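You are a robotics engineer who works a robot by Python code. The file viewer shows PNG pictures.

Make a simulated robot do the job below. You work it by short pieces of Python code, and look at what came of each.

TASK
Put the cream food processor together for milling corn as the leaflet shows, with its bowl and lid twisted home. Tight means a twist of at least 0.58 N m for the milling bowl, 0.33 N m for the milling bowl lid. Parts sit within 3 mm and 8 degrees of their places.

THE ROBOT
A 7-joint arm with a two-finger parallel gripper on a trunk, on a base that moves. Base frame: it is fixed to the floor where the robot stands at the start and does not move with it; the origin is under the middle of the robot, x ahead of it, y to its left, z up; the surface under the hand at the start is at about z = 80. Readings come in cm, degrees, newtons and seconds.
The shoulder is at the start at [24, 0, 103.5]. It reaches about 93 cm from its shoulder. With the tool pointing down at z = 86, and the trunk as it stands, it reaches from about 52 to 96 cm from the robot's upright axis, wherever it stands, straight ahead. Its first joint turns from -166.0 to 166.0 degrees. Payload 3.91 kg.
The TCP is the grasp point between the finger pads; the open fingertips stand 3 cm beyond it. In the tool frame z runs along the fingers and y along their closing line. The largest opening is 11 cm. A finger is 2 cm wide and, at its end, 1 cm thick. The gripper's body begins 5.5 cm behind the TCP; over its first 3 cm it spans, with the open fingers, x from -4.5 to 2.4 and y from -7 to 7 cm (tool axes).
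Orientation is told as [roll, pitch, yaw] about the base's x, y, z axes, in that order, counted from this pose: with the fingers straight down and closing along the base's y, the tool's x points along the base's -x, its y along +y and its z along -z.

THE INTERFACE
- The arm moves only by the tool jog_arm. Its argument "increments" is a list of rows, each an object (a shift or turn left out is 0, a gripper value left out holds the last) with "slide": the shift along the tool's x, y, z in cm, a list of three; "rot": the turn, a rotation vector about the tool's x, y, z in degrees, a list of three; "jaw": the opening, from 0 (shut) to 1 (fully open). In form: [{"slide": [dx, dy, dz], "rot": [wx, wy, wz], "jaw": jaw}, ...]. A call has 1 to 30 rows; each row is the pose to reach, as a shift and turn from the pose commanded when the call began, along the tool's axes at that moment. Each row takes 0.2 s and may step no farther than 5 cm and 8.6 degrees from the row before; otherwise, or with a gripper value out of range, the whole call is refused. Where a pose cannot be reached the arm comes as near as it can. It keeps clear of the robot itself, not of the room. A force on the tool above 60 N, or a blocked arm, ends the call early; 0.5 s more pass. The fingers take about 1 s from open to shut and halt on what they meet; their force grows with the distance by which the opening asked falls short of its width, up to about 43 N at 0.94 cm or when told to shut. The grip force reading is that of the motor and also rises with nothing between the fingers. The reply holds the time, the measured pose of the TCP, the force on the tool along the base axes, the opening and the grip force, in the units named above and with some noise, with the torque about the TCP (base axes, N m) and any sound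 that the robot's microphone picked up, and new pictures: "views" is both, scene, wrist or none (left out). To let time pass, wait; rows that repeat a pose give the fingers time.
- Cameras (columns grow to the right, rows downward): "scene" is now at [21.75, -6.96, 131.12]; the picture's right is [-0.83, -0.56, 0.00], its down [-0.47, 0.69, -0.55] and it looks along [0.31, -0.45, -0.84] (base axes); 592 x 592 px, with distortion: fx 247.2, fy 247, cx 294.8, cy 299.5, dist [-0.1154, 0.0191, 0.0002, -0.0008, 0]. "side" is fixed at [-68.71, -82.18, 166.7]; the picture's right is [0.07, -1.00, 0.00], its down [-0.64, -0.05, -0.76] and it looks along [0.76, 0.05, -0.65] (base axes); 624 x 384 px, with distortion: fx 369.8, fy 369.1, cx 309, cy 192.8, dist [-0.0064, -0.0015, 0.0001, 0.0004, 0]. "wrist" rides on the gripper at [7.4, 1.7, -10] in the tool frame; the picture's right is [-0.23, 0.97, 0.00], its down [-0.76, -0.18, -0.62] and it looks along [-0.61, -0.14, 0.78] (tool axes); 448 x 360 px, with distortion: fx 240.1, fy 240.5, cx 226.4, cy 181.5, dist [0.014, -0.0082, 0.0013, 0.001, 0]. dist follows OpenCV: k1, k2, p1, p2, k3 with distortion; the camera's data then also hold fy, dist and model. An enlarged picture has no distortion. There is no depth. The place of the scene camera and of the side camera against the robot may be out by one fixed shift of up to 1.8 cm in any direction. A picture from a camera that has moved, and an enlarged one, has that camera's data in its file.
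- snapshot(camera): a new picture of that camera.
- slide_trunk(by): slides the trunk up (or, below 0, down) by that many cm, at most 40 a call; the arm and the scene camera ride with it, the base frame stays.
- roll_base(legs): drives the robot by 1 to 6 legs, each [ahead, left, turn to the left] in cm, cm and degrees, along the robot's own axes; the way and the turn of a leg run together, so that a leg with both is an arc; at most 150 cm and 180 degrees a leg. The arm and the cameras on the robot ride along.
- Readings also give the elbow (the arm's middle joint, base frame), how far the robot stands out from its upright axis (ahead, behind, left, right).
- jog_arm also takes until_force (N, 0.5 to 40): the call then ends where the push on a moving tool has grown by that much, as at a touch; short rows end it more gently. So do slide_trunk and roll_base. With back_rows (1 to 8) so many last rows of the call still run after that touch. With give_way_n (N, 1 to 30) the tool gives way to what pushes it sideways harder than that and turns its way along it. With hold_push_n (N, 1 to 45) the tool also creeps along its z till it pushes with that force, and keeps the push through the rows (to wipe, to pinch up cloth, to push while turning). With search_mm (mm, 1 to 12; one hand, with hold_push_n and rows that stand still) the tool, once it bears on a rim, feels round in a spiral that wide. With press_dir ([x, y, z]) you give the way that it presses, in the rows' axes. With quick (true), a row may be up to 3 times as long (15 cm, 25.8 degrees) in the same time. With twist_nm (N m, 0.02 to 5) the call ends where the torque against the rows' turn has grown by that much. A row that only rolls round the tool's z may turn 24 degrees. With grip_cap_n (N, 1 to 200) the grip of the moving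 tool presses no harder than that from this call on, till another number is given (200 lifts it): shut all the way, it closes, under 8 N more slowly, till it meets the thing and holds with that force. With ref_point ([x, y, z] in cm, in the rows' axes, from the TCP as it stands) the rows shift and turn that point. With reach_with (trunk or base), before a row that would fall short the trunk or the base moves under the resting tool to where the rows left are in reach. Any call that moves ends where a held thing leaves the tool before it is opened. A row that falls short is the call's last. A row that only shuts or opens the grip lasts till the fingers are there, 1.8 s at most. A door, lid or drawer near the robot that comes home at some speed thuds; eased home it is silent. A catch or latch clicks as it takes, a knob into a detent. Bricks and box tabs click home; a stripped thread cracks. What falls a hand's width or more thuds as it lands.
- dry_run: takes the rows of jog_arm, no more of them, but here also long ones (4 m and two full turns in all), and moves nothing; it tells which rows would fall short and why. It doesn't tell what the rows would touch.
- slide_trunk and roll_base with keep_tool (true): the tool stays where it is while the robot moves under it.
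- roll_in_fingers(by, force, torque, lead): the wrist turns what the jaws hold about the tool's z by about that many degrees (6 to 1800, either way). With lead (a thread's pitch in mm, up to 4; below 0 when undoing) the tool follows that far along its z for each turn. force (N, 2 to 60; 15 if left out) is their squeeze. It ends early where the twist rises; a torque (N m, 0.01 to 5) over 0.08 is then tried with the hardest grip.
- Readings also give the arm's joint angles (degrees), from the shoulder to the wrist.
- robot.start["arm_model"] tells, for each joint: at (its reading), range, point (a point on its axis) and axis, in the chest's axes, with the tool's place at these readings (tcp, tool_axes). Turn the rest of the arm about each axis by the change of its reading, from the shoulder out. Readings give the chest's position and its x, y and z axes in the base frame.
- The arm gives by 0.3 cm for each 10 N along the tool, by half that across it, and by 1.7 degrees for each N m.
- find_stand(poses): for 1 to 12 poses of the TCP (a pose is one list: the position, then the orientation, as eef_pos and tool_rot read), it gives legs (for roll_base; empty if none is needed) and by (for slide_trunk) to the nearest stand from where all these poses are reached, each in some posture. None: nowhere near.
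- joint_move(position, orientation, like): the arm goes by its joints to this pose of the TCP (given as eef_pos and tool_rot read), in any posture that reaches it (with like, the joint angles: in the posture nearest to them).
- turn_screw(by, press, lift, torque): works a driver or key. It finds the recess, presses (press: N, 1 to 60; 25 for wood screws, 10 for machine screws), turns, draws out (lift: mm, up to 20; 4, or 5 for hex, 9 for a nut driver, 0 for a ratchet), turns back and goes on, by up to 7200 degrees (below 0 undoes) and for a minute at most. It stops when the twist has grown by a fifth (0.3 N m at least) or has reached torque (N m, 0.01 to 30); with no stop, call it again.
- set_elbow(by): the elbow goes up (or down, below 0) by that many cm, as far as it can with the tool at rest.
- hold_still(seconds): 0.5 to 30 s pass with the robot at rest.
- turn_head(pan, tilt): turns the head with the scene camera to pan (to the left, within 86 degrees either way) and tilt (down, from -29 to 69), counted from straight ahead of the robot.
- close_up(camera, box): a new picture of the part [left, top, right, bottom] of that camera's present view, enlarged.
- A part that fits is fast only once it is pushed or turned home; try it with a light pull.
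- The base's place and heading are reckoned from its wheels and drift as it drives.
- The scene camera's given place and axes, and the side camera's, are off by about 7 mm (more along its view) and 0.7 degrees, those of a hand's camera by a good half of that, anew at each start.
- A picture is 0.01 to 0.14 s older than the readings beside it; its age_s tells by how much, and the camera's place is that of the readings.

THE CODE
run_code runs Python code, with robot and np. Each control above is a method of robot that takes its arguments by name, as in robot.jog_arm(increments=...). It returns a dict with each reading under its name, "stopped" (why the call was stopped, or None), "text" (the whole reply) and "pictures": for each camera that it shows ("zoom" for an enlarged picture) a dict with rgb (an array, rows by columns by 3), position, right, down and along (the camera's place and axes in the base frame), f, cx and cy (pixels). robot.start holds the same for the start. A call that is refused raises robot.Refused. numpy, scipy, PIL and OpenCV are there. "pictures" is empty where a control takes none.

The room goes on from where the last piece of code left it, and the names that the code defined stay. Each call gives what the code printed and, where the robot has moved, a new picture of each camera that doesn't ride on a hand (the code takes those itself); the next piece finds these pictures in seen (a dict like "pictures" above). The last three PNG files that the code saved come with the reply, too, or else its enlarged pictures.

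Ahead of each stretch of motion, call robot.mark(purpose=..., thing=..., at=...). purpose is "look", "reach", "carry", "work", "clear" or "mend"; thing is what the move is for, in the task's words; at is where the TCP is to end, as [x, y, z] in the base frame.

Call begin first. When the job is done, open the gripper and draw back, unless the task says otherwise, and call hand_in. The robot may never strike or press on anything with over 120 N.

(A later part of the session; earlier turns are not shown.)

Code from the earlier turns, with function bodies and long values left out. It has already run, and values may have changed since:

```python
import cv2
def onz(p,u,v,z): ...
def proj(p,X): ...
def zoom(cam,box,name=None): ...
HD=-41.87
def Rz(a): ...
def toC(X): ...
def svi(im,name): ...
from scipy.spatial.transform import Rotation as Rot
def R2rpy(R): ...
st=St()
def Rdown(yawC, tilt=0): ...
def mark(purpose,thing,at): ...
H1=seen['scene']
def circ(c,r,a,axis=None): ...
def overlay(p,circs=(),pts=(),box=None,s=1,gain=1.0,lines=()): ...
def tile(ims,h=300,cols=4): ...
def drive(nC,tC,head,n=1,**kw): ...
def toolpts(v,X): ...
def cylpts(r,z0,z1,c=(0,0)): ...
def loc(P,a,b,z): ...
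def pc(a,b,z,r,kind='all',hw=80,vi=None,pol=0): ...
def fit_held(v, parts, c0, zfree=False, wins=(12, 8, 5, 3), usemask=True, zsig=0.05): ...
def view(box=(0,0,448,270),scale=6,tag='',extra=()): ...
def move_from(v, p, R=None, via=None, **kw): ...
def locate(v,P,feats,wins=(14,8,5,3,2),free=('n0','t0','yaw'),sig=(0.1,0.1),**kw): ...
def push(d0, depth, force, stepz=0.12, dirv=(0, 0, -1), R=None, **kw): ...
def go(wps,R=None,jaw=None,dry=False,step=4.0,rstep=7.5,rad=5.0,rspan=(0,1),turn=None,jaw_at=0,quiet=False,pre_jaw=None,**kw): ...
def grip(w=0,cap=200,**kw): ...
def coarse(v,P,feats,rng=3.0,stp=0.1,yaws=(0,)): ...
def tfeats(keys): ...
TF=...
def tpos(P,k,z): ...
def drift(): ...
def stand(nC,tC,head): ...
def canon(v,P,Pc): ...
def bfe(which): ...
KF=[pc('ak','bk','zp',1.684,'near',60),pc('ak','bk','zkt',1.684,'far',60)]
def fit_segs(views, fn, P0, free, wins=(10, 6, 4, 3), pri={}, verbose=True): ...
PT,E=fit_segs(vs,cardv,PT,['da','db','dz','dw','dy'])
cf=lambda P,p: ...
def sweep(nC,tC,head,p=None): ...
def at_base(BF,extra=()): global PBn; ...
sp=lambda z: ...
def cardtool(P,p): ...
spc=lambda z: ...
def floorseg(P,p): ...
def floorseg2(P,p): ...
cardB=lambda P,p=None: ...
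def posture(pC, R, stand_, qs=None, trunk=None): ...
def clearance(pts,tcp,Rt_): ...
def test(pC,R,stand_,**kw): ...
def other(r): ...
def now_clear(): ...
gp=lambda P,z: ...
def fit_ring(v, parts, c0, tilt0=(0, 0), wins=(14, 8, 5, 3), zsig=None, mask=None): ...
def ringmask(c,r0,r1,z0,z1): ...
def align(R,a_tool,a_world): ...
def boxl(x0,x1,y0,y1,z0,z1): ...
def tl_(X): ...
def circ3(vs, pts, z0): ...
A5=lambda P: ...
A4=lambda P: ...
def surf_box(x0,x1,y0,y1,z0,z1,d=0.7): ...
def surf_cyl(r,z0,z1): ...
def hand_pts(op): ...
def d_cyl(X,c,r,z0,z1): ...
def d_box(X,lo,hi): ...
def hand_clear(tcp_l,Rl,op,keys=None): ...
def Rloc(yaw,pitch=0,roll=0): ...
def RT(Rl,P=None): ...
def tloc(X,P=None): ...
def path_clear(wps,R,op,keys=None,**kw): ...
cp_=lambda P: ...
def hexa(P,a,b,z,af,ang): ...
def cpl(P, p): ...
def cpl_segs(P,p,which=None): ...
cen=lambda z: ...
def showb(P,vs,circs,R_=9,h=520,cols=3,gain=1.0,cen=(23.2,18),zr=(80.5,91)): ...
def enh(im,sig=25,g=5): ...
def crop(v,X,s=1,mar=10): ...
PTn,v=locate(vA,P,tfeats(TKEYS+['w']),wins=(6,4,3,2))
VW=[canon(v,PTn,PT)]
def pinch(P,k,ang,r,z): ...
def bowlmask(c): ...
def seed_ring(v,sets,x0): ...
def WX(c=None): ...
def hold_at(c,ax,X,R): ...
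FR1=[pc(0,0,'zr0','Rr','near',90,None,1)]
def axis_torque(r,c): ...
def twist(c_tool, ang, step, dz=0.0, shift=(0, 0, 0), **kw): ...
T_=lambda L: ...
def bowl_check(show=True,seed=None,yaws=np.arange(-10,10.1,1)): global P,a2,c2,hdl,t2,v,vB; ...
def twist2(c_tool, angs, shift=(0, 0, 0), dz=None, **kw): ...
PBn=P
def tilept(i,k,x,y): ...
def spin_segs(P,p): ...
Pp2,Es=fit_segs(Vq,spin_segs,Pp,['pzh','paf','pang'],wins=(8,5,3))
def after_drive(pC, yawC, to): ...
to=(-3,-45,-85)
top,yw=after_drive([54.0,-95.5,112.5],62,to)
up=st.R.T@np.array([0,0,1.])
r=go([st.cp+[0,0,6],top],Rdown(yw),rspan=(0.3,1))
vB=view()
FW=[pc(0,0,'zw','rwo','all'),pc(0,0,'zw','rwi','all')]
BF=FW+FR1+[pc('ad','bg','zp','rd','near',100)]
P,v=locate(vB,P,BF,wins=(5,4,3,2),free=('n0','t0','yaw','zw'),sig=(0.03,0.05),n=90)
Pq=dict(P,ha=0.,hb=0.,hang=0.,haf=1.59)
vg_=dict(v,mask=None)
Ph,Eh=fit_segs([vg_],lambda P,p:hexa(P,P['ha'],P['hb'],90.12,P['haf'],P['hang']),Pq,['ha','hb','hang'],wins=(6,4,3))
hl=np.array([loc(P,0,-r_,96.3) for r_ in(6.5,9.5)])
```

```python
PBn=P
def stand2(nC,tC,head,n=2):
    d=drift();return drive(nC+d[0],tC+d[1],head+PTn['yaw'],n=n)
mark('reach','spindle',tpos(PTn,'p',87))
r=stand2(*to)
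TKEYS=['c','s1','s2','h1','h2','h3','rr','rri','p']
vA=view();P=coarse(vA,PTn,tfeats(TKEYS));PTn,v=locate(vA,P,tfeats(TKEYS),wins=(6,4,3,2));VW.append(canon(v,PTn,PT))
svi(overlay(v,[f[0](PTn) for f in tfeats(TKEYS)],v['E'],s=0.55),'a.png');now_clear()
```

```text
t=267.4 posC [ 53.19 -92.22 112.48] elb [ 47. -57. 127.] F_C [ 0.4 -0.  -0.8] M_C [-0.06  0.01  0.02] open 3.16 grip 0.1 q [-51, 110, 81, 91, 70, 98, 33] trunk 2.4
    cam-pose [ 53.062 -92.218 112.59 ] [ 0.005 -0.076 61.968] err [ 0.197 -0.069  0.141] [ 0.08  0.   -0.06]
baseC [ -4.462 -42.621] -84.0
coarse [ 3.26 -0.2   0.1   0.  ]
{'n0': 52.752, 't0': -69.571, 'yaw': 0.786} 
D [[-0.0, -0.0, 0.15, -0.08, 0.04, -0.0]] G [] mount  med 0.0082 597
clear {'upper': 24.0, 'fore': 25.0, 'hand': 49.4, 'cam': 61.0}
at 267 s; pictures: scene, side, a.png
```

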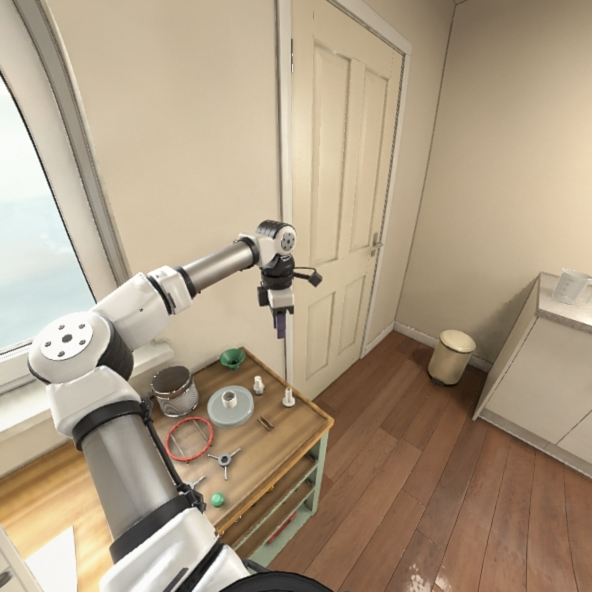

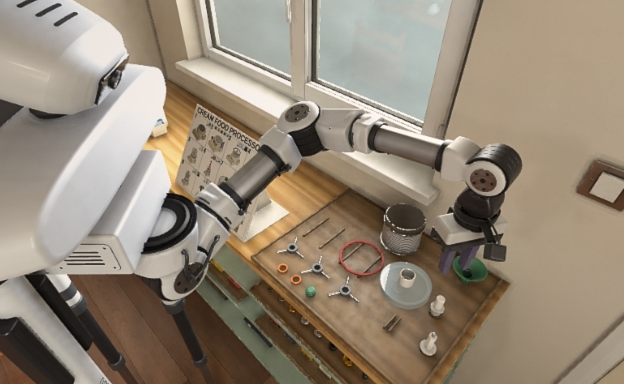

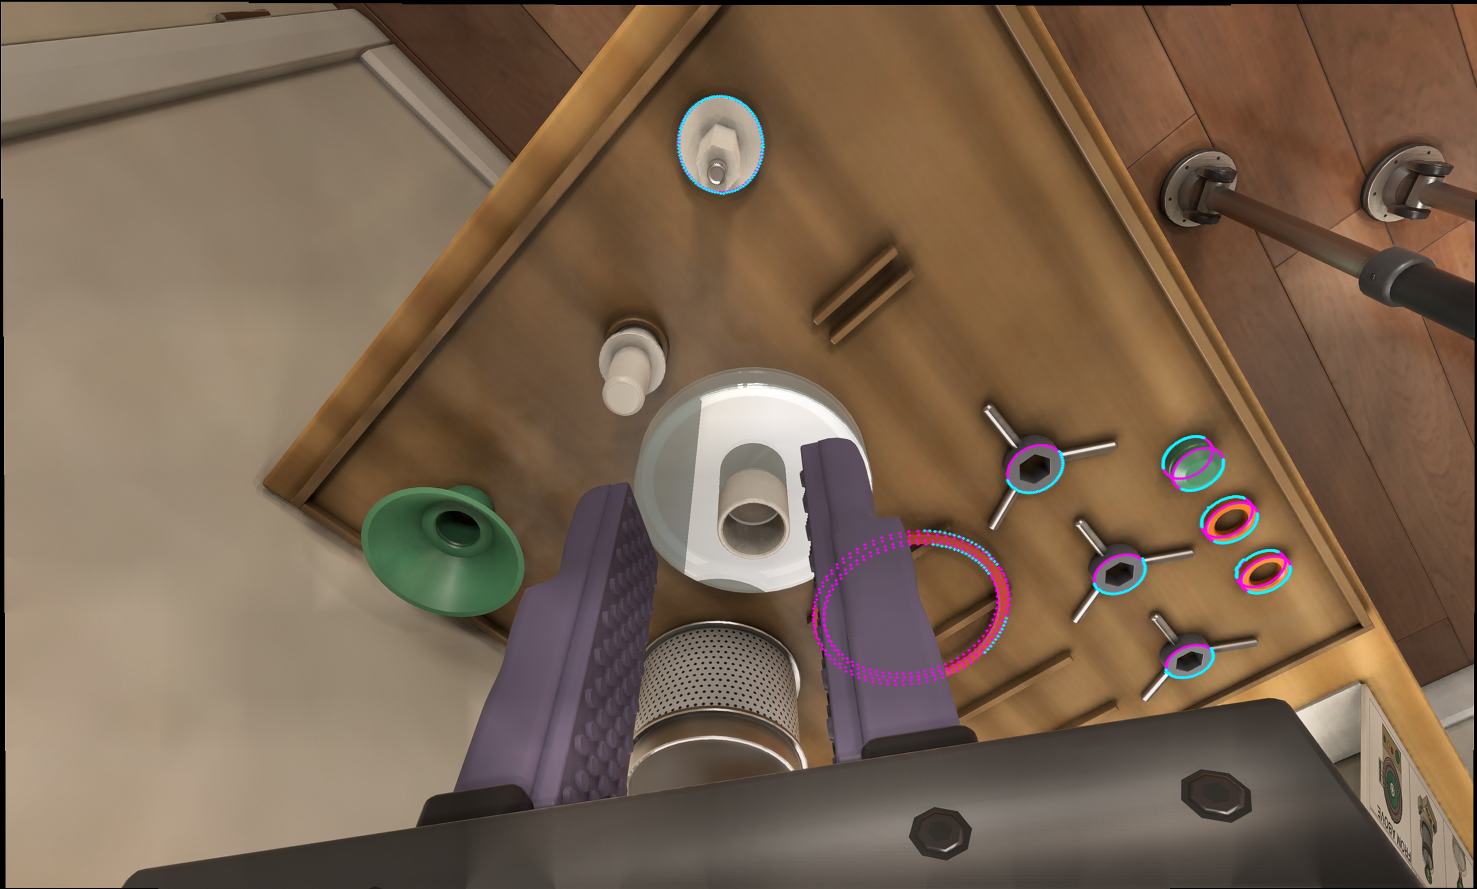

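```python
RG=RT(Rloc(60.8));G=tpos(PTn,'p',86.9)
r=move_from(v,G+[0,0,1.6],RG,via=[G+[0,0,8]],step=3.6)
def spin_fit(vA,P):
    Pq,v=locate(vA,P,[pc('pa','pb','pz','pr','near',100)],wins=(16,10,6,4,3),free=('pa','pb'),sig=(0.02,0.02),n=80)
    Pq2,E=fit_segs([v],spin_segs,Pq,['pa','pb','pang'],wins=(6,4,3))
    uv=proj(v,np.vstack([circ(tpos(Pq,'p',z),3,np.arange(0,360,30)) for z in(80.5,88.5)]))
    return Pq,Pq2,v,overlay(v,[TF['p'][0][0](Pq)],v['E'],lines=[np.array(s) for s in spin_segs(Pq2,v)],box=[*uv.min(0),*uv.max(0)],s=1.3)
vA=view();Pq,Pq2,v,im=spin_fit(vA,PTn);svi(im,'a.png');print(tloc(v['tp']))
```

```text
t=270.0 posC [ 52.39 -94.22  88.35] elb [ 49. -59. 116.] F_C [-0.  -0.6  0.2] M_C [-0.01 -0.01  0.03] open 3.16 grip 0.0 q [-48, 93, 101, 97, 88, 79, 28] trunk 2.4
    cam-pose [ 52.473 -94.055  88.247] [ 0.174 -0.249 61.492] err [ 0.156 -0.013 -0.005] [ 0.25 -0.13 -0.15]
{'pa': -0.705, 'pb': -24.531} 
D [[0.0, -0.0, 0.01, -0.0, 0.0, -0.0]] G [] mount  med 0.0081 77
{'pa': -0.671, 'pb': -24.509, 'pang': 1.163} med px 0.92 110
[ -0.65  -24.545  88.298]
at 270 s; pictures: scene, side, a.png
```

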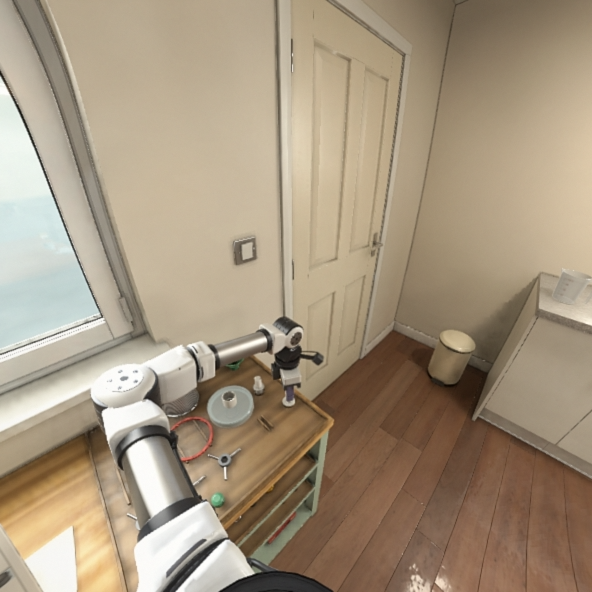

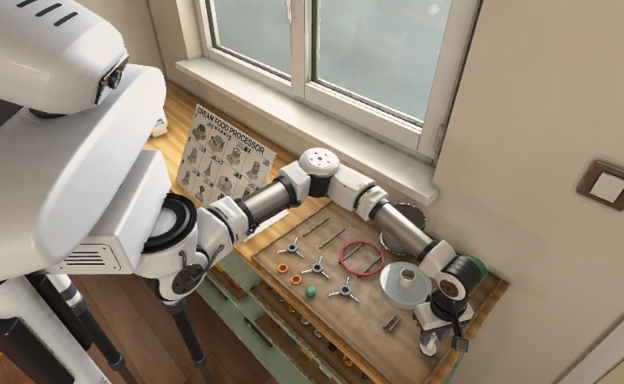

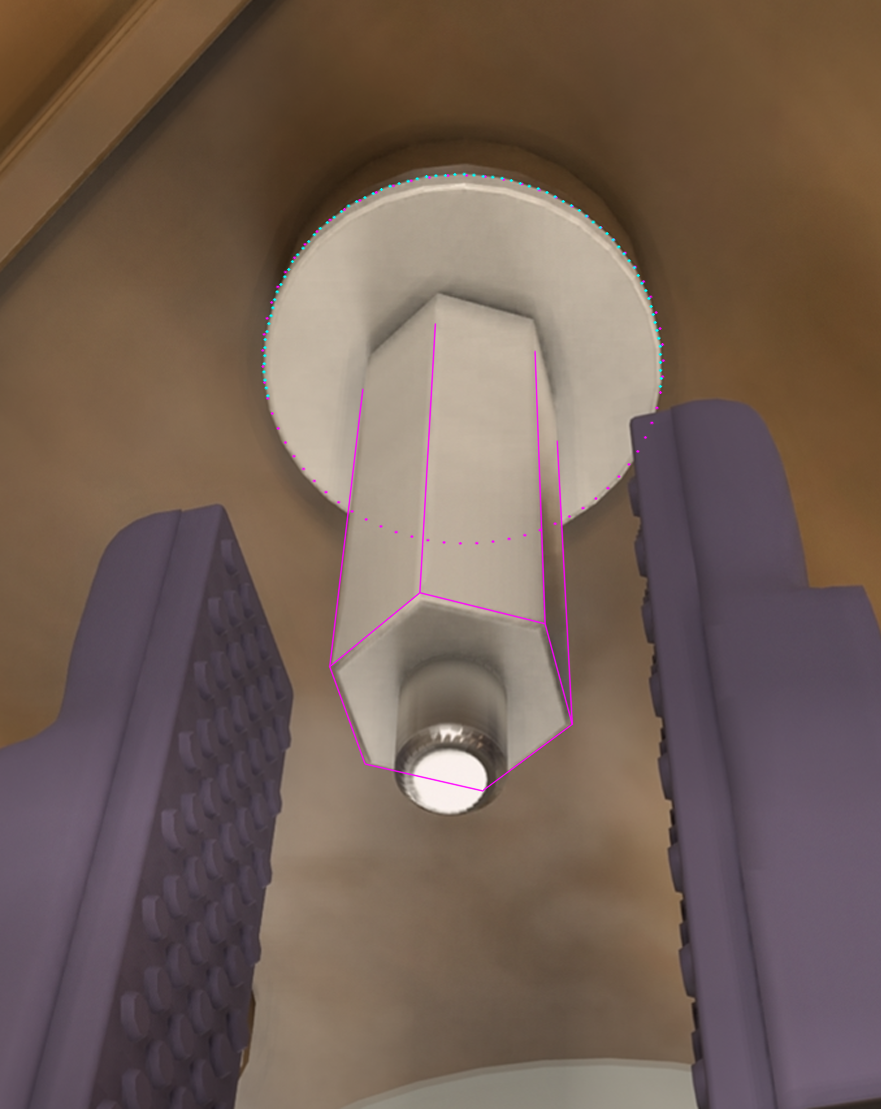

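```python
G=0.5*(tpos(Pq,'p',86.9)+tpos(Pq2,'p',86.9))
r=move_from(v,G,RT(Rloc(61.0)),step=1.0,jaw=2.3)
r=grip(0,200)
vG=view()
toB=(-3,-1,-5)
top,yw=after_drive([52.0,46.5,111.5],122,toB)
mark('carry','spindle',loc(PBn,0,0,95.4))
r=go([st.cp+[0,0,7],top],Rdown(yw),rspan=(0.35,1),step=3.6)
sweep(*toB)
vH=view()
def sp_held(P,p):
    A=Rot.from_rotvec(np.radians([P['tx'],P['ty'],0])).as_matrix();c=np.array([P['x'],P['y'],P['z']])
    X=lambda r_,a,h:toolpts(p,c+A@np.array([r_*np.cos(np.radians(a)),r_*np.sin(np.radians(a)),-h]))
    rh=1.61/np.sqrt(3);an=P['ang']
    return [(X(1.9,a,0),X(1.9,a+10,0)) for a in range(-60,80,10)]+[(X(rh,an+a,0.4),X(rh,an+a,5.0)) for a in(0,)]+[(X(rh,an+a,5.17),X(rh,an+a+60,5.17)) for a in(-60,0,120,180)]+[(X(rh,an+a,0.15),X(rh,an+a+60,0.15)) for a in(-60,0)]
c0=vG['tR'].T@(tpos(Pq,'p',81.9)-vG['tp']);Ps=dict(x=c0[0],y=c0[1],z=c0[2],tx=0.,ty=0.,ang=0.)
vH['mask']=None;Ps,E=fit_segs([vH],sp_held,Ps,['x','y','z','tx','ty'],wins=(8,5,3))
uv=proj(vH,toolpts(vH,cylpts(2.6,-1.5,6)));svi(overlay(vH,pts=[e for e in E[0] if len(e)],lines=[np.array(s) for s in sp_held(Ps,vH)],box=[*uv.min(0),*uv.max(0)],s=1.3),'a.png')
```

```text
t=270.9 posC [ 52.55 -94.05  86.8 ] elb [ 49. -59. 115.] F_C [-0.6 -1.  -0.4] M_C [ 0.03 -0.    0.02] open 2.27 grip 0.0 q [-48, 92, 102, 96, 90, 78, 28] trunk 2.4
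    cam-pose [ 52.659 -94.039  86.964] [-0.039 -0.02  61.844] err [ 0.38  -0.021  0.11 ] [ 0.22 -0.16 -0.09]
t=271.4 posC [ 52.56 -94.04  86.8 ] elb [ 49. -59. 115.] F_C [-0.2  0.8  0.9] M_C [0.04 0.03 0.01] open 1.5 grip 43.1 q [-48, 92, 102, 96, 90, 78, 28] trunk 2.4
     {'mean force': [-0.07, -0.14, 0.16]}
    cam-pose [ 52.665 -94.037  86.959] [-0.01  -0.064 61.842] err [ 0.386 -0.019  0.105] [ 0.26 -0.19 -0.1 ]
t=273.7 posC [ 52.79 -87.72 111.48] elb [ 47. -52. 126.] F_C [-0.3  0.7 -0.4] M_C [ 0.03 -0.01  0.01] open 1.49 grip 43.1 q [-59, 108, 79, 99, 70, 97, 53] trunk 2.4
    cam-pose [ 52.81  -87.606 111.551] [-0.085 -0.065 41.951] err [0.231 0.069 0.051] [-0.08 -0.07 -0.16]
swing: max n 78.1, nearest to leaflet top 14.5, end [51.3 47.3]
{'x': 0.113, 'y': -0.032, 'z': 5.211, 'tx': 1.604, 'ty': 0.819} med px 0.37 261
at 274 s; pictures: scene, side, a.png
```

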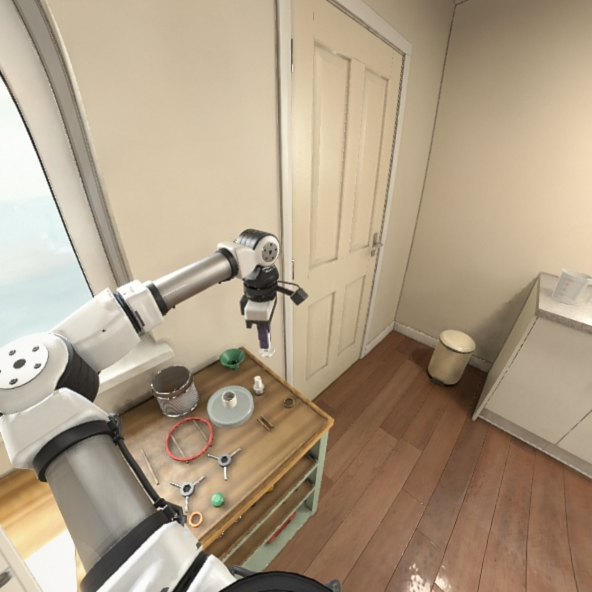

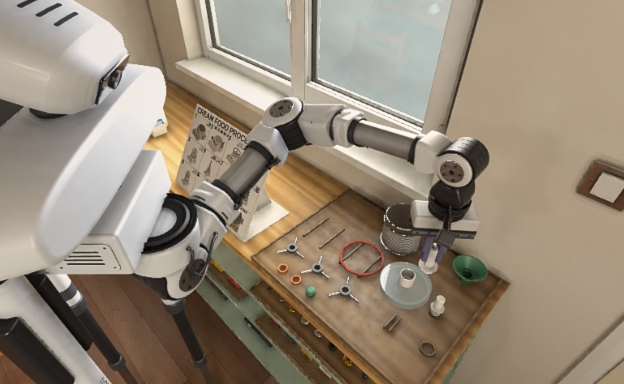

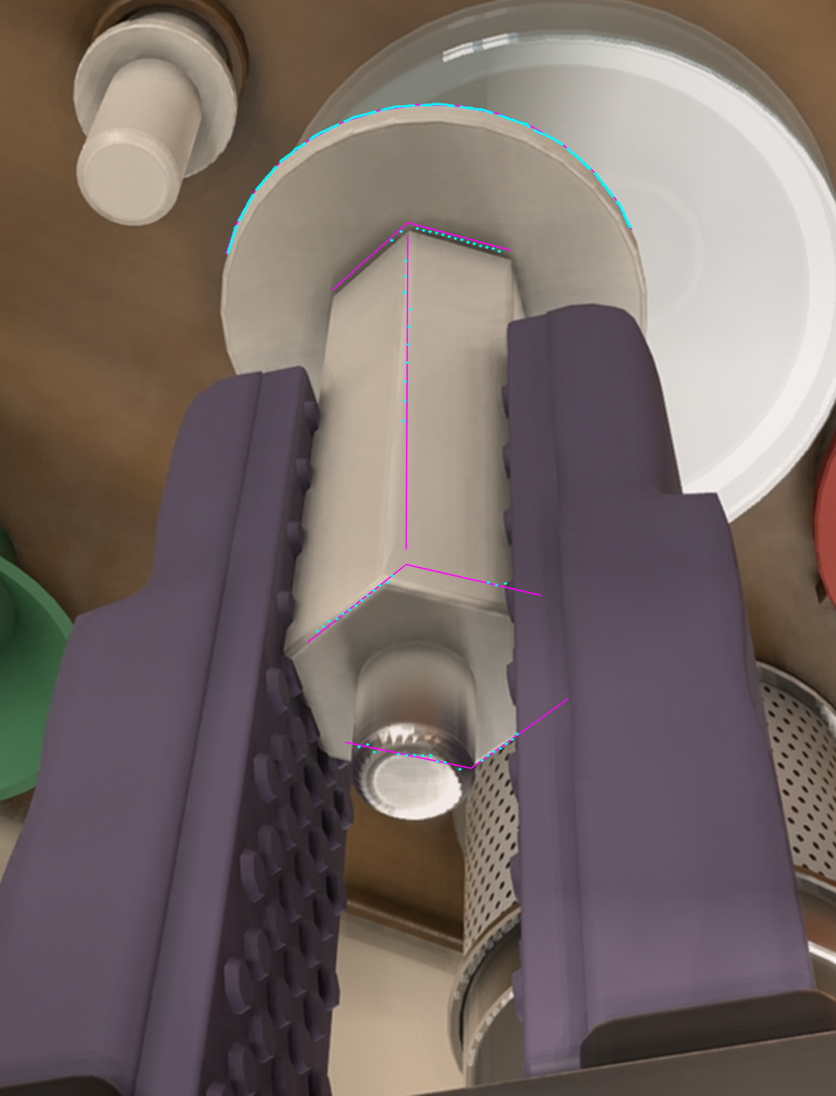

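```python
def sp_held(P,p):
    A=Rot.from_rotvec(np.radians([P['tx'],P['ty'],0])).as_matrix();c=np.array([P['x'],P['y'],P['z']])
    X=lambda r_,a,h:toolpts(p,c+A@np.array([r_*np.cos(np.radians(a)),r_*np.sin(np.radians(a)),-h]))
    rh=1.61/np.sqrt(3);an=P['ang'];mid=lambda A_,B_,u,w:(A_+(B_-A_)*u,A_+(B_-A_)*w);V=lambda a,h:X(rh,an+a,h)
    return [(X(1.9,a,0),X(1.9,a+10,0)) for a in range(-80,90,10)]+[mid(V(0,5.15),V(-60,5.15),.1,.9),mid(V(0,5.15),V(60,5.15),.1,.8),mid(V(180,5.15),V(120,5.15),.1,.5),mid(V(-60,5.15),V(-120,5.15),.1,.9)]+[(X(0.4,a,6.0),X(0.4,a+20,6.0)) for a in range(130,250,20)]
def sp_fit(vv,P0,show=True):
    vv=dict(vv,mask=None);Ps,E=fit_segs([vv],sp_held,P0,['x','y','z','tx','ty'],wins=(6,4,3),pri={'tx':(0,0.1)})
    uv=proj(vv,toolpts(vv,cylpts(2.6,-1.5,6)));return Ps,overlay(vv,pts=[e for e in E[0] if len(e)],lines=[np.array(s) for s in sp_held(Ps,vv)],box=[*uv.min(0),*uv.max(0)],s=1.2)
print(c0)
P0=dict(x=0.08,y=-0.02,z=5.1,tx=0.,ty=0.,ang=0.)
Ps,i1=sp_fit(vG,P0);Ps,i2=sp_fit(vH,P0);svi(tile([i1,i2],h=1000,cols=2),'a.png')
```

```text
[0.181 0.179 4.995]
{'x': 0.088, 'y': -0.025, 'z': 5.361, 'tx': -0.899, 'ty': 2.77} med px 0.31 323
{'x': 0.101, 'y': -0.026, 'z': 5.309, 'tx': -0.6, 'ty': 2.594} med px 0.43 364
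at 274 s; pictures: a.png
```

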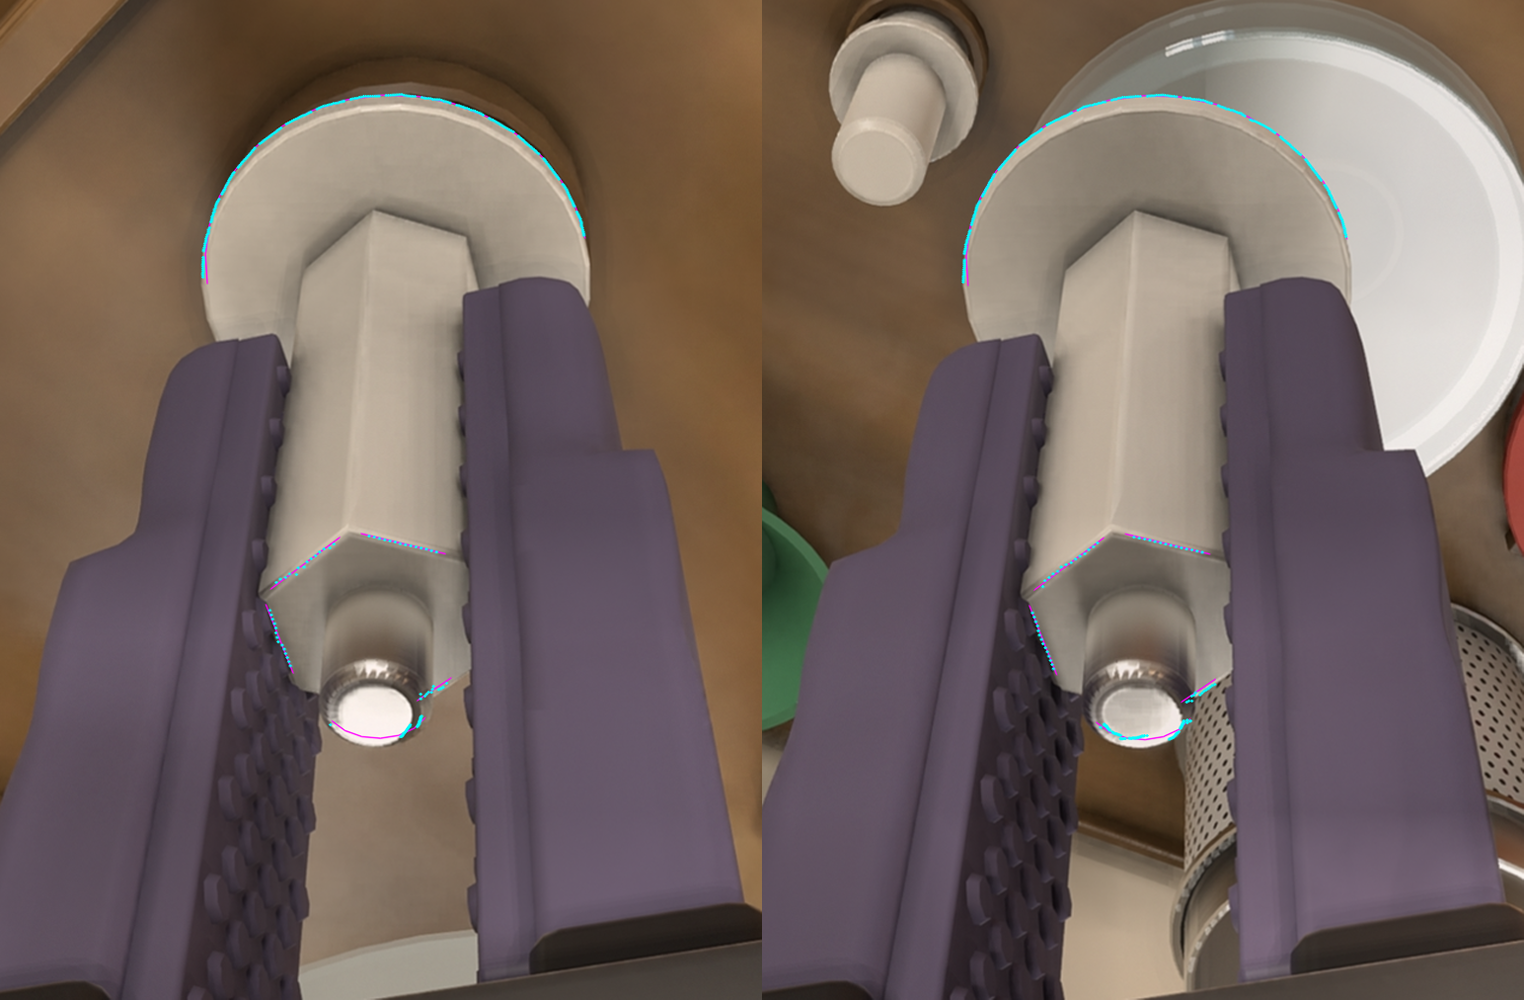

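```python
SPN=[(1.9,0,'near',100)]
cS,im=fit_held(vH,SPN,[0.18,-0.02,5.0],wins=(10,6,4,3),usemask=False)
cS0,im=fit_held(vG,SPN,[0.18,-0.02,5.0],wins=(10,6,4,3),usemask=False)
SX=[cylpts(2.0,4.7,5.4,cS[:2]),cylpts(1.0,-1.2,5,cS[:2])]
r=stand(*toB)
def base_view(extra=(),feats=None,rng=2.5,yaws=(0,),free=('n0','t0','yaw')):
    global vB,PBn,v
    F_=BF if feats is None else feats
    vB=view(extra=extra);P=coarse(vB,PBn,F_,rng=rng,yaws=yaws);PBn,v=locate(vB,P,F_,wins=(5,4,3,2),free=free,sig=(0.04,0.05),n=90)
    return overlay(v,[f[0](PBn) for f in F_],v['E'],s=0.55)
svi(base_view(SX),'a.png')
```

```text
held [ 0.178 -0.002  5.   ] med 0.0064 [58]
held [0.18  0.003 5.   ] med 0.0058 [59]
peak n 5.4
t=278.2 posC [ 50.28  49.17 111.56] elb [ 14.  50. 126.] F_C [ 0.1 -0.  -0.6] M_C [ 0.01  0.02 -0.02] open 1.49 grip 43.2 q [-59, 108, 79, 99, 70, 97, 53] trunk 2.4
    cam-pose [ 50.246  49.182 111.644] [ -0.115  -0.    120.601] err [-0.023  0.24   0.051] [ 0.05 -0.1  -0.16]
baseC [-5.342  1.376] -5.5
coarse [ 4.05  1.   -0.5   0.  ]
{'n0': 50.247, 't0': 49.072, 'yaw': 1.335} 
D [[0.0, 0.0, 0.04, -0.06, -0.09, 0.0]] G [] mount  med 0.0133 303
at 278 s; pictures: scene, side, a.png
```

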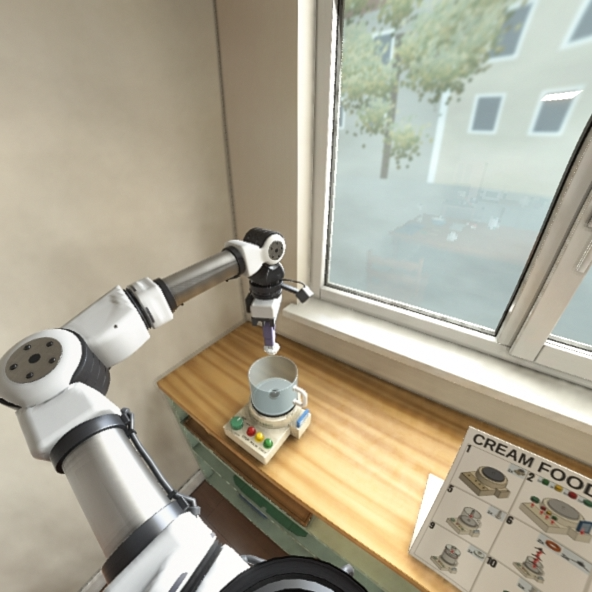

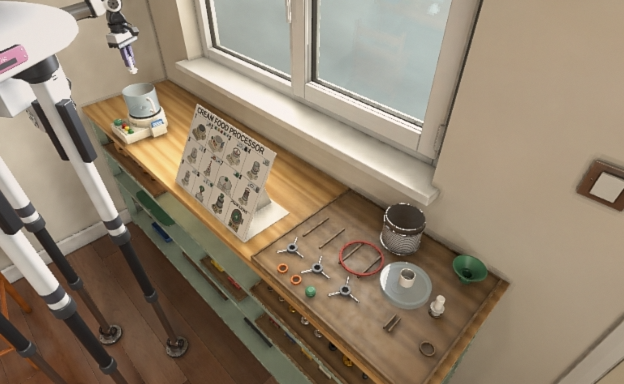

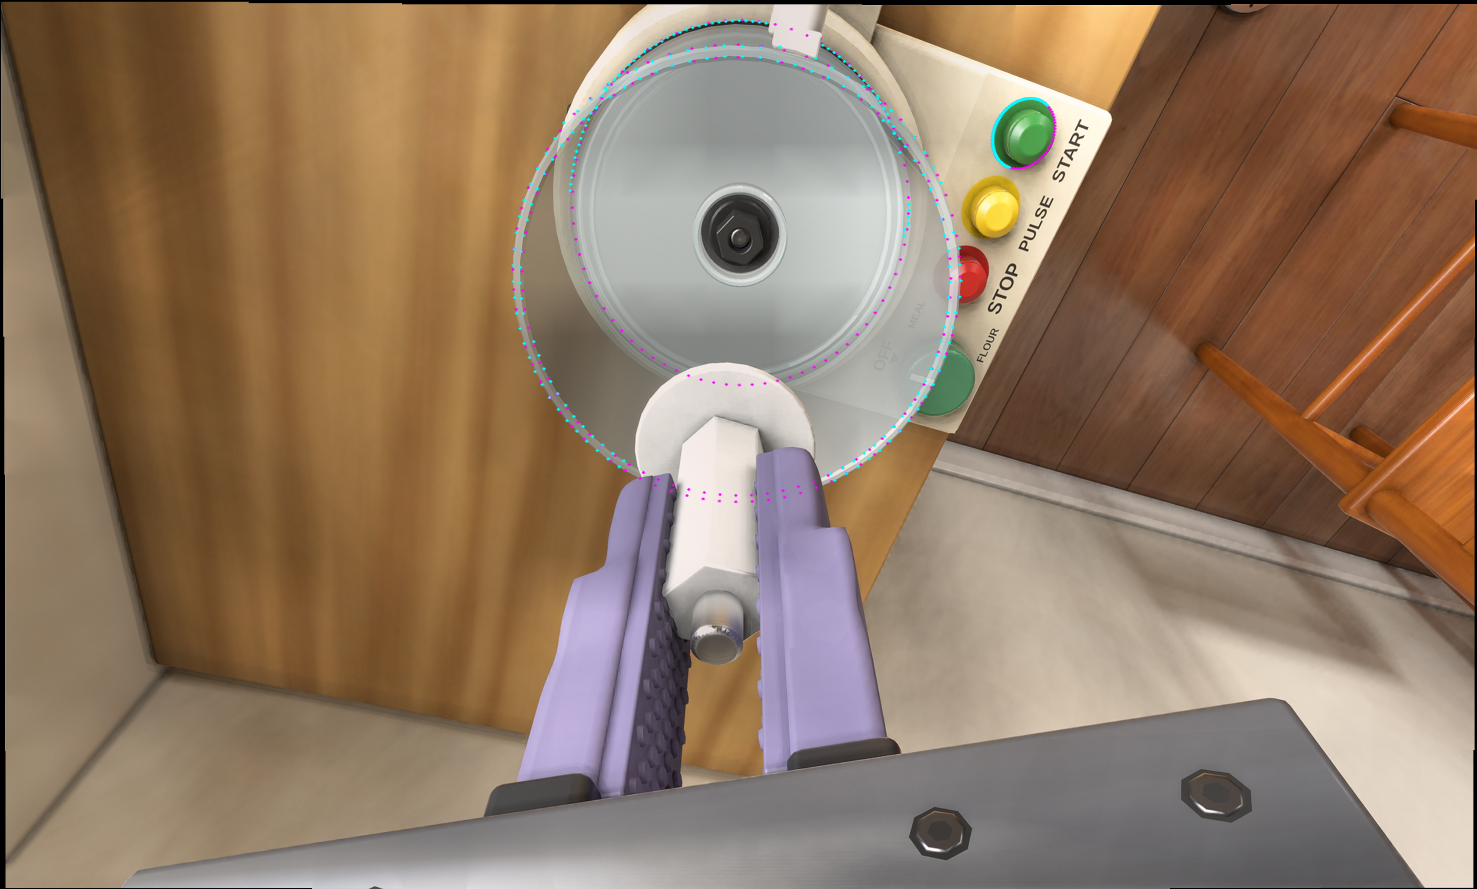

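```python
vHi,PHi=v,dict(PBn)
vg_=dict(v,mask=None);vg_['rgb']=cv2.convertScaleAbs(v['rgb'],alpha=3);vg_.pop('_s',None)
Ph,Eh=fit_segs([vg_],lambda P,p:hexa(P,P['ha'],P['hb'],90.12,1.59,P['hang']),dict(PBn,ha=0.,hb=0.,hang=0.),['ha','hb','hang'],wins=(6,4,3))
RB=RT(Rloc(120+0.2),PBn);tp=loc(PBn,0,0,92.1)-RB@cS
r=move_from(v,tp,RB,step=3.5)
im=base_view(SX,feats=FW+FR1+[pc('ad','bg','zp','rd','near',100),pc('ad','by','zp','rd','near',100)],rng=0.5)
cS2,_=fit_held(vB,SPN,cS,wins=(5,3),usemask=False)
print('spindle at',tloc(toolpts(v,cS2),PBn),R2rpy(v['tR'])-[0,0,HD+PBn['yaw']])
uv=proj(v,loc(PBn,0,0,90));svi(im,'a.png');svi(overlay(v,[(loc(PBn,0,0,z),r_) for z,r_ in((89.9,1.5),(89.85,1.78))],lines=[np.array(s) for s in hexa(PBn,0,0,90.15,1.59,0.2)],box=[uv[0]-250,uv[1]-220,uv[0]+250,uv[1]+200],s=2,gain=1.3),'b.png')
```

```text
{'ha': 0.006, 'hb': -0.019, 'hang': 0.03} med px 0.32 87
t=280.5 posC [50.26 49.25 96.97] elb [ 14.  52. 119.] F_C [-0.7 -0.3 -0.9] M_C [-0.02 -0.03  0.  ] open 1.49 grip 43.3 q [-59, 98, 92, 106, 82, 86, 49] trunk 2.4
    cam-pose [50.187 49.21  96.915] [  0.032  -0.121 121.623] err [ 0.024  0.224 -0.133] [ 0.12 -0.17 -0.08]
coarse [ 2.87 -0.1  -0.    0.  ]
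{'n0': 50.131, 't0': 49.117, 'yaw': 1.343} 
D [[0.0, -0.0, -0.07, 0.03, 0.01, -0.0]] G [] mount  med 0.0048 308
held [ 0.179 -0.003  5.   ] med 0.0085 [59]
spindle at [ 0.171 -0.037 91.862] [  0.048  -0.145 120.28 ]
at 280 s; pictures: scene, side, a.png, b.png
```

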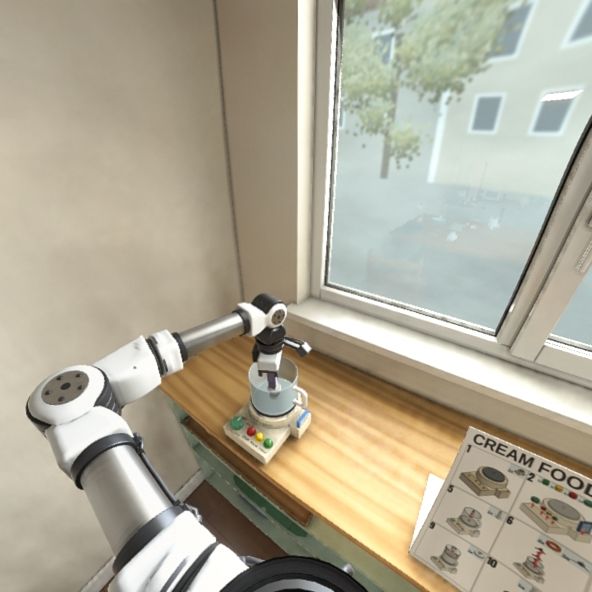

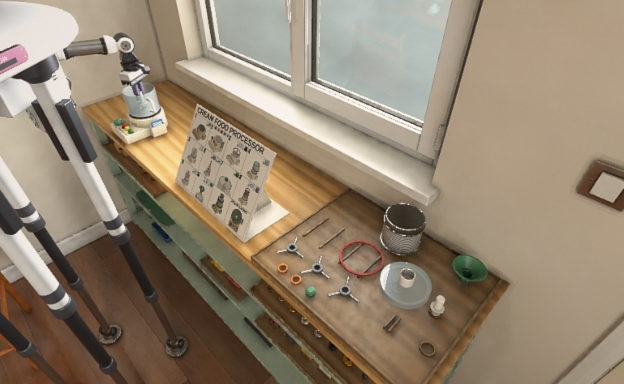

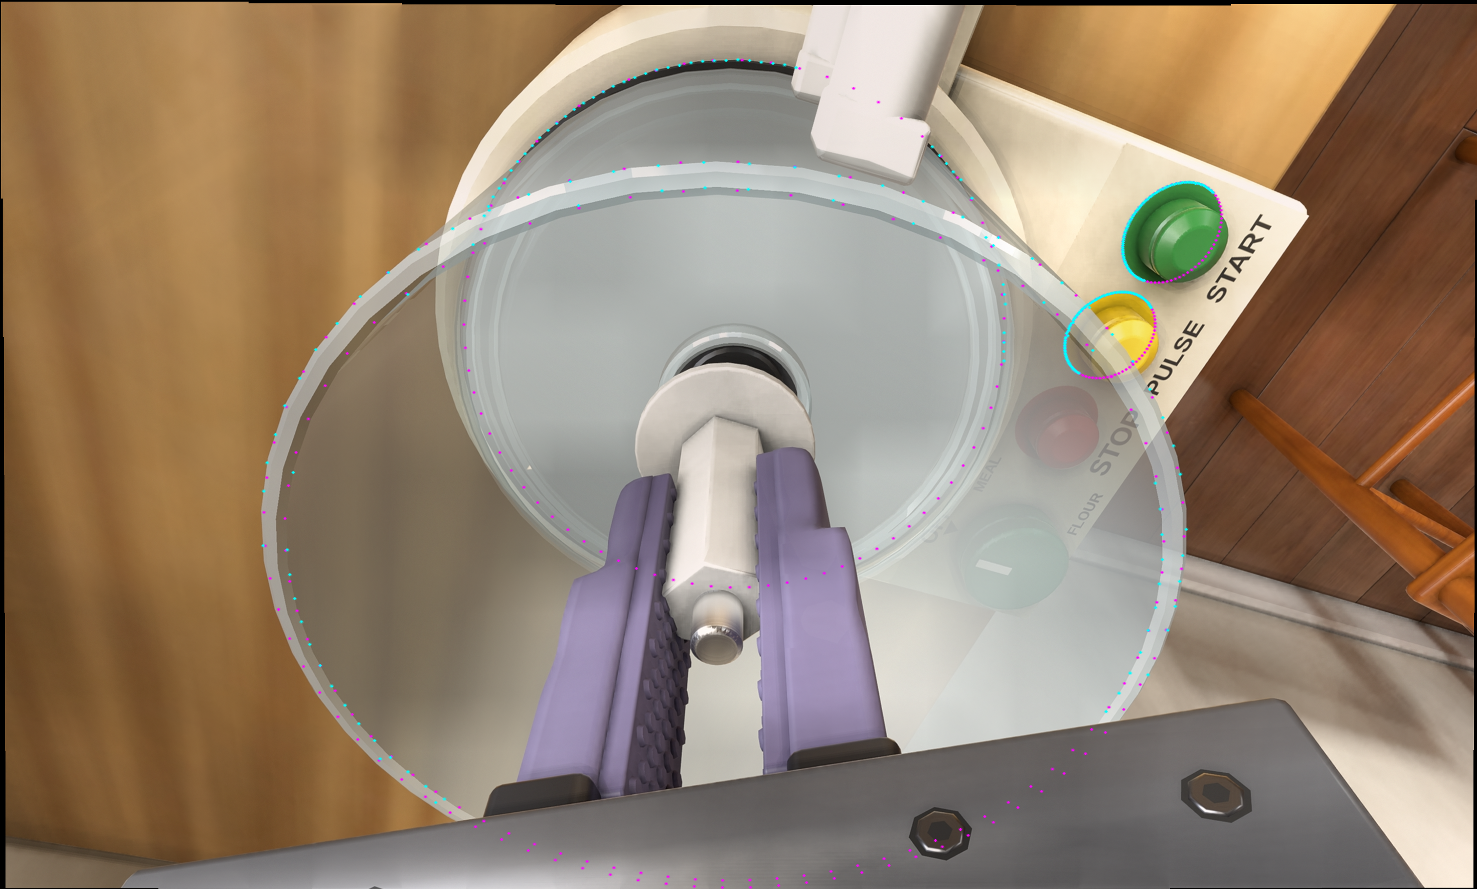

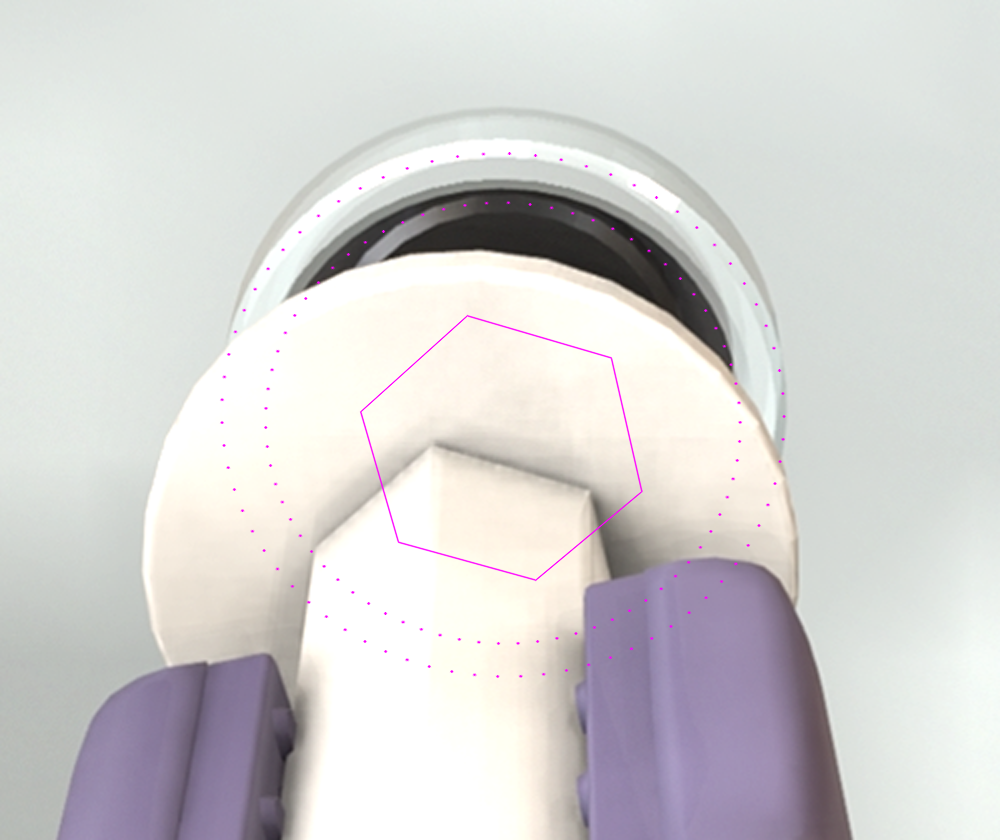

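```python
d=loc(PBn,0.0,-0.01,0)-toolpts(v,cS2);d[2]=-0.2
r=push(d,1.9,12,stepz=0.11)
print(r.get('heard'))
im=base_view(SX,feats=FW+FR1+[pc('ad','bg','zp','rd','near',100),pc('ad','by','zp','rd','near',100)],rng=0.3)
cS2,_=fit_held(vB,SPN,cS,wins=(5,3),usemask=False)
print('spindle at',tloc(toolpts(v,cS2),PBn),R2rpy(v['tR'])-[0,0,HD+PBn['yaw']]);svi(im,'a.png')
```

```text
t=284.5 posC [50.1  49.08 95.55] elb [ 14.  52. 119.] F_C [ 0.1 -1.5 11. ] M_C [-0.15 -0.03 -0.03] open 1.49 grip 43.4 q [-59, 97, 93, 106, 84, 84, 49] trunk 2.4
    cam-pose [50.18  49.25  95.392] [ -0.114   0.241 121.641] err [0.189 0.241 0.445] [-0.26 -0.25 -0.06]
None
coarse [ 2.78  0.1  -0.1   0.  ]
{'n0': 50.276, 't0': 49.051, 'yaw': 1.411} 
D [[0.0, 0.0, -0.01, 0.02, 0.01, -0.0]] G [] mount  med 0.0051 277
held [ 0.179 -0.013  5.   ] med 0.0072 [54]
spindle at [-0.004 -0.025 90.449] [ -0.105   0.225 120.231]
at 285 s; pictures: scene, side, a.png
```

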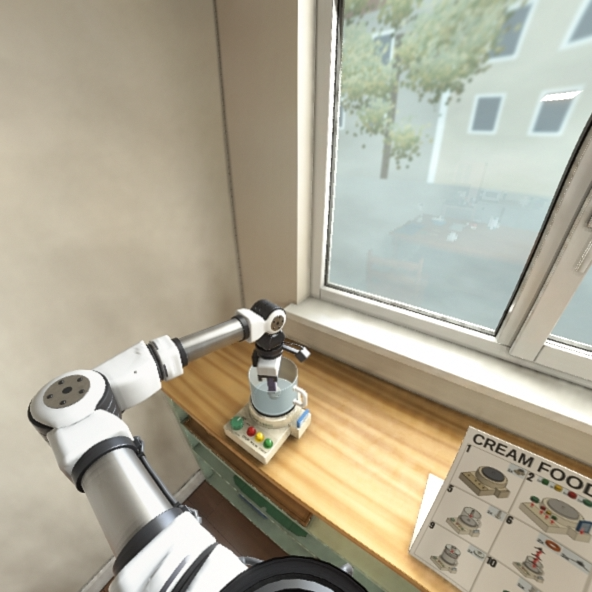

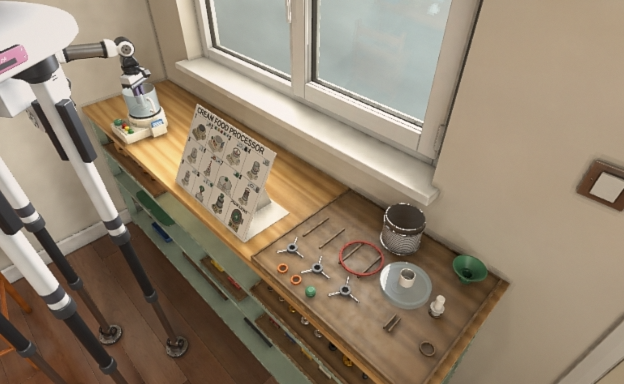

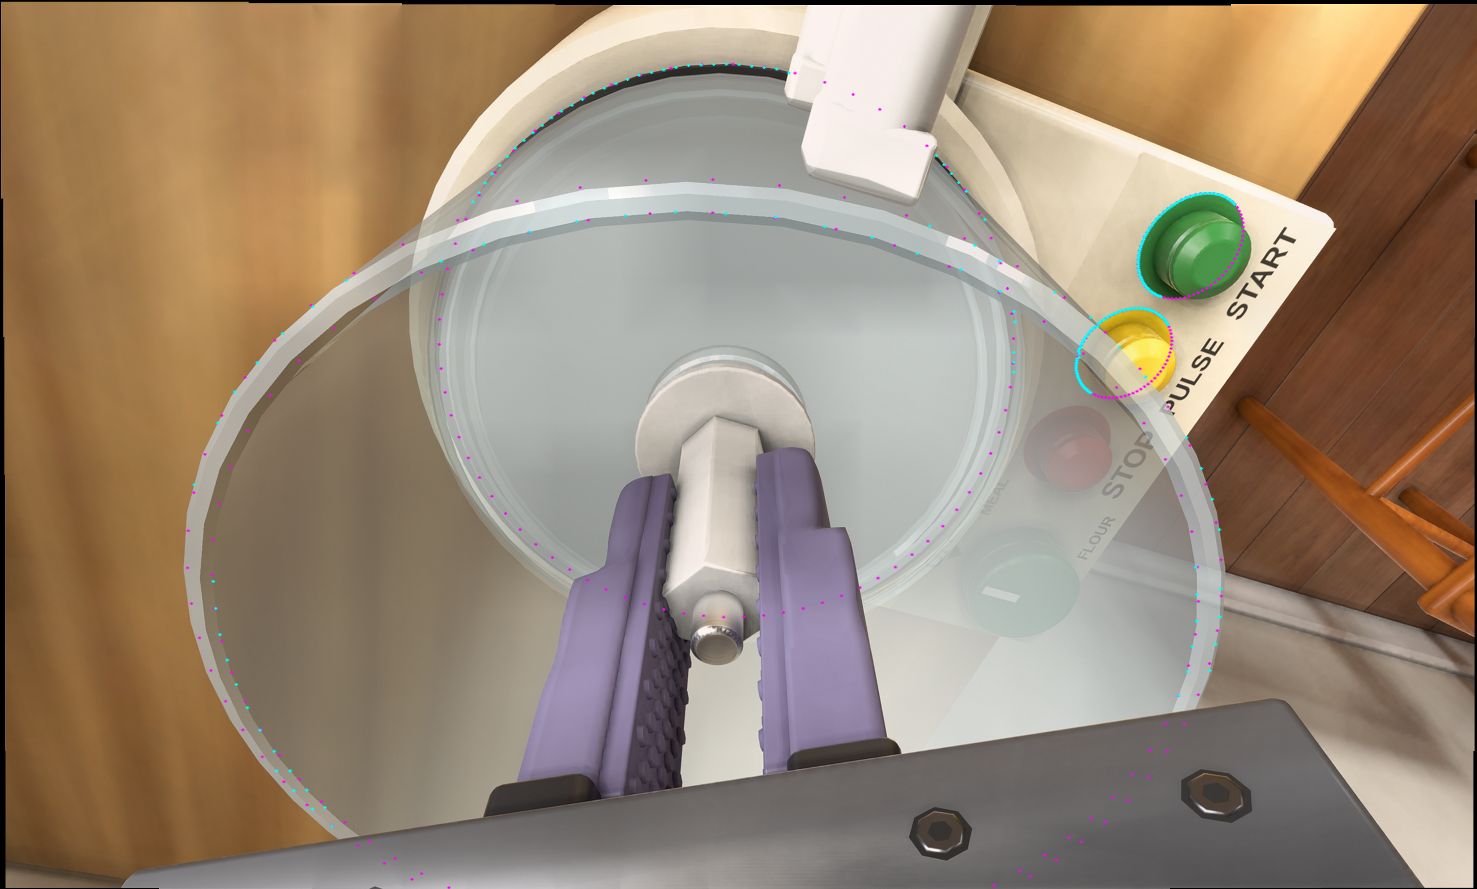

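```python
mark('work','spindle',st.p)
r=push(np.array([0,0,-0.1]),0.5,14,stepz=0.13)
print(r.get('heard'))
im=base_view(SX,feats=FW+FR1+[pc('ad','bg','zp','rd','near',100),pc('ad','by','zp','rd','near',100)],rng=0.3)
cS2,_=fit_held(vB,SPN,cS,wins=(5,3),usemask=False)
print('spindle at',tloc(toolpts(v,cS2),PBn))
u=proj(seen['side'],loc(PBn,0,0,91));z2=zoom('side',[u[0]-26,u[1]-18,u[0]+26,u[1]+14]);svi(z2['rgb'],'a.png')
```

```text
t=285.8 posC [50.11 49.06 95.54] elb [ 14.  52. 119.] F_C [-1.8 -0.8 24.2] M_C [-0.15  0.05  0.01] open 1.49 grip 42.7 q [-59, 97, 93, 106, 84, 84, 48] trunk 2.4
    cam-pose [49.94  49.184 95.556] [ -0.255  -0.068 121.696] err [-0.052  0.176  1.209] [ 0.02 -0.45 -0.  ]
None
coarse [ 3.08 -0.2   0.    0.  ]
{'n0': 50.108, 't0': 49.036, 'yaw': 1.315} 
D [[0.0, 0.0, -0.06, 0.01, 0.0, 0.0]] G [] mount  med 0.0035 281
held [ 0.188 -0.013  5.   ] med 0.0106 [47]
spindle at [ 0.024 -0.037 90.492]
at 286 s; pictures: scene, side, a.png
```

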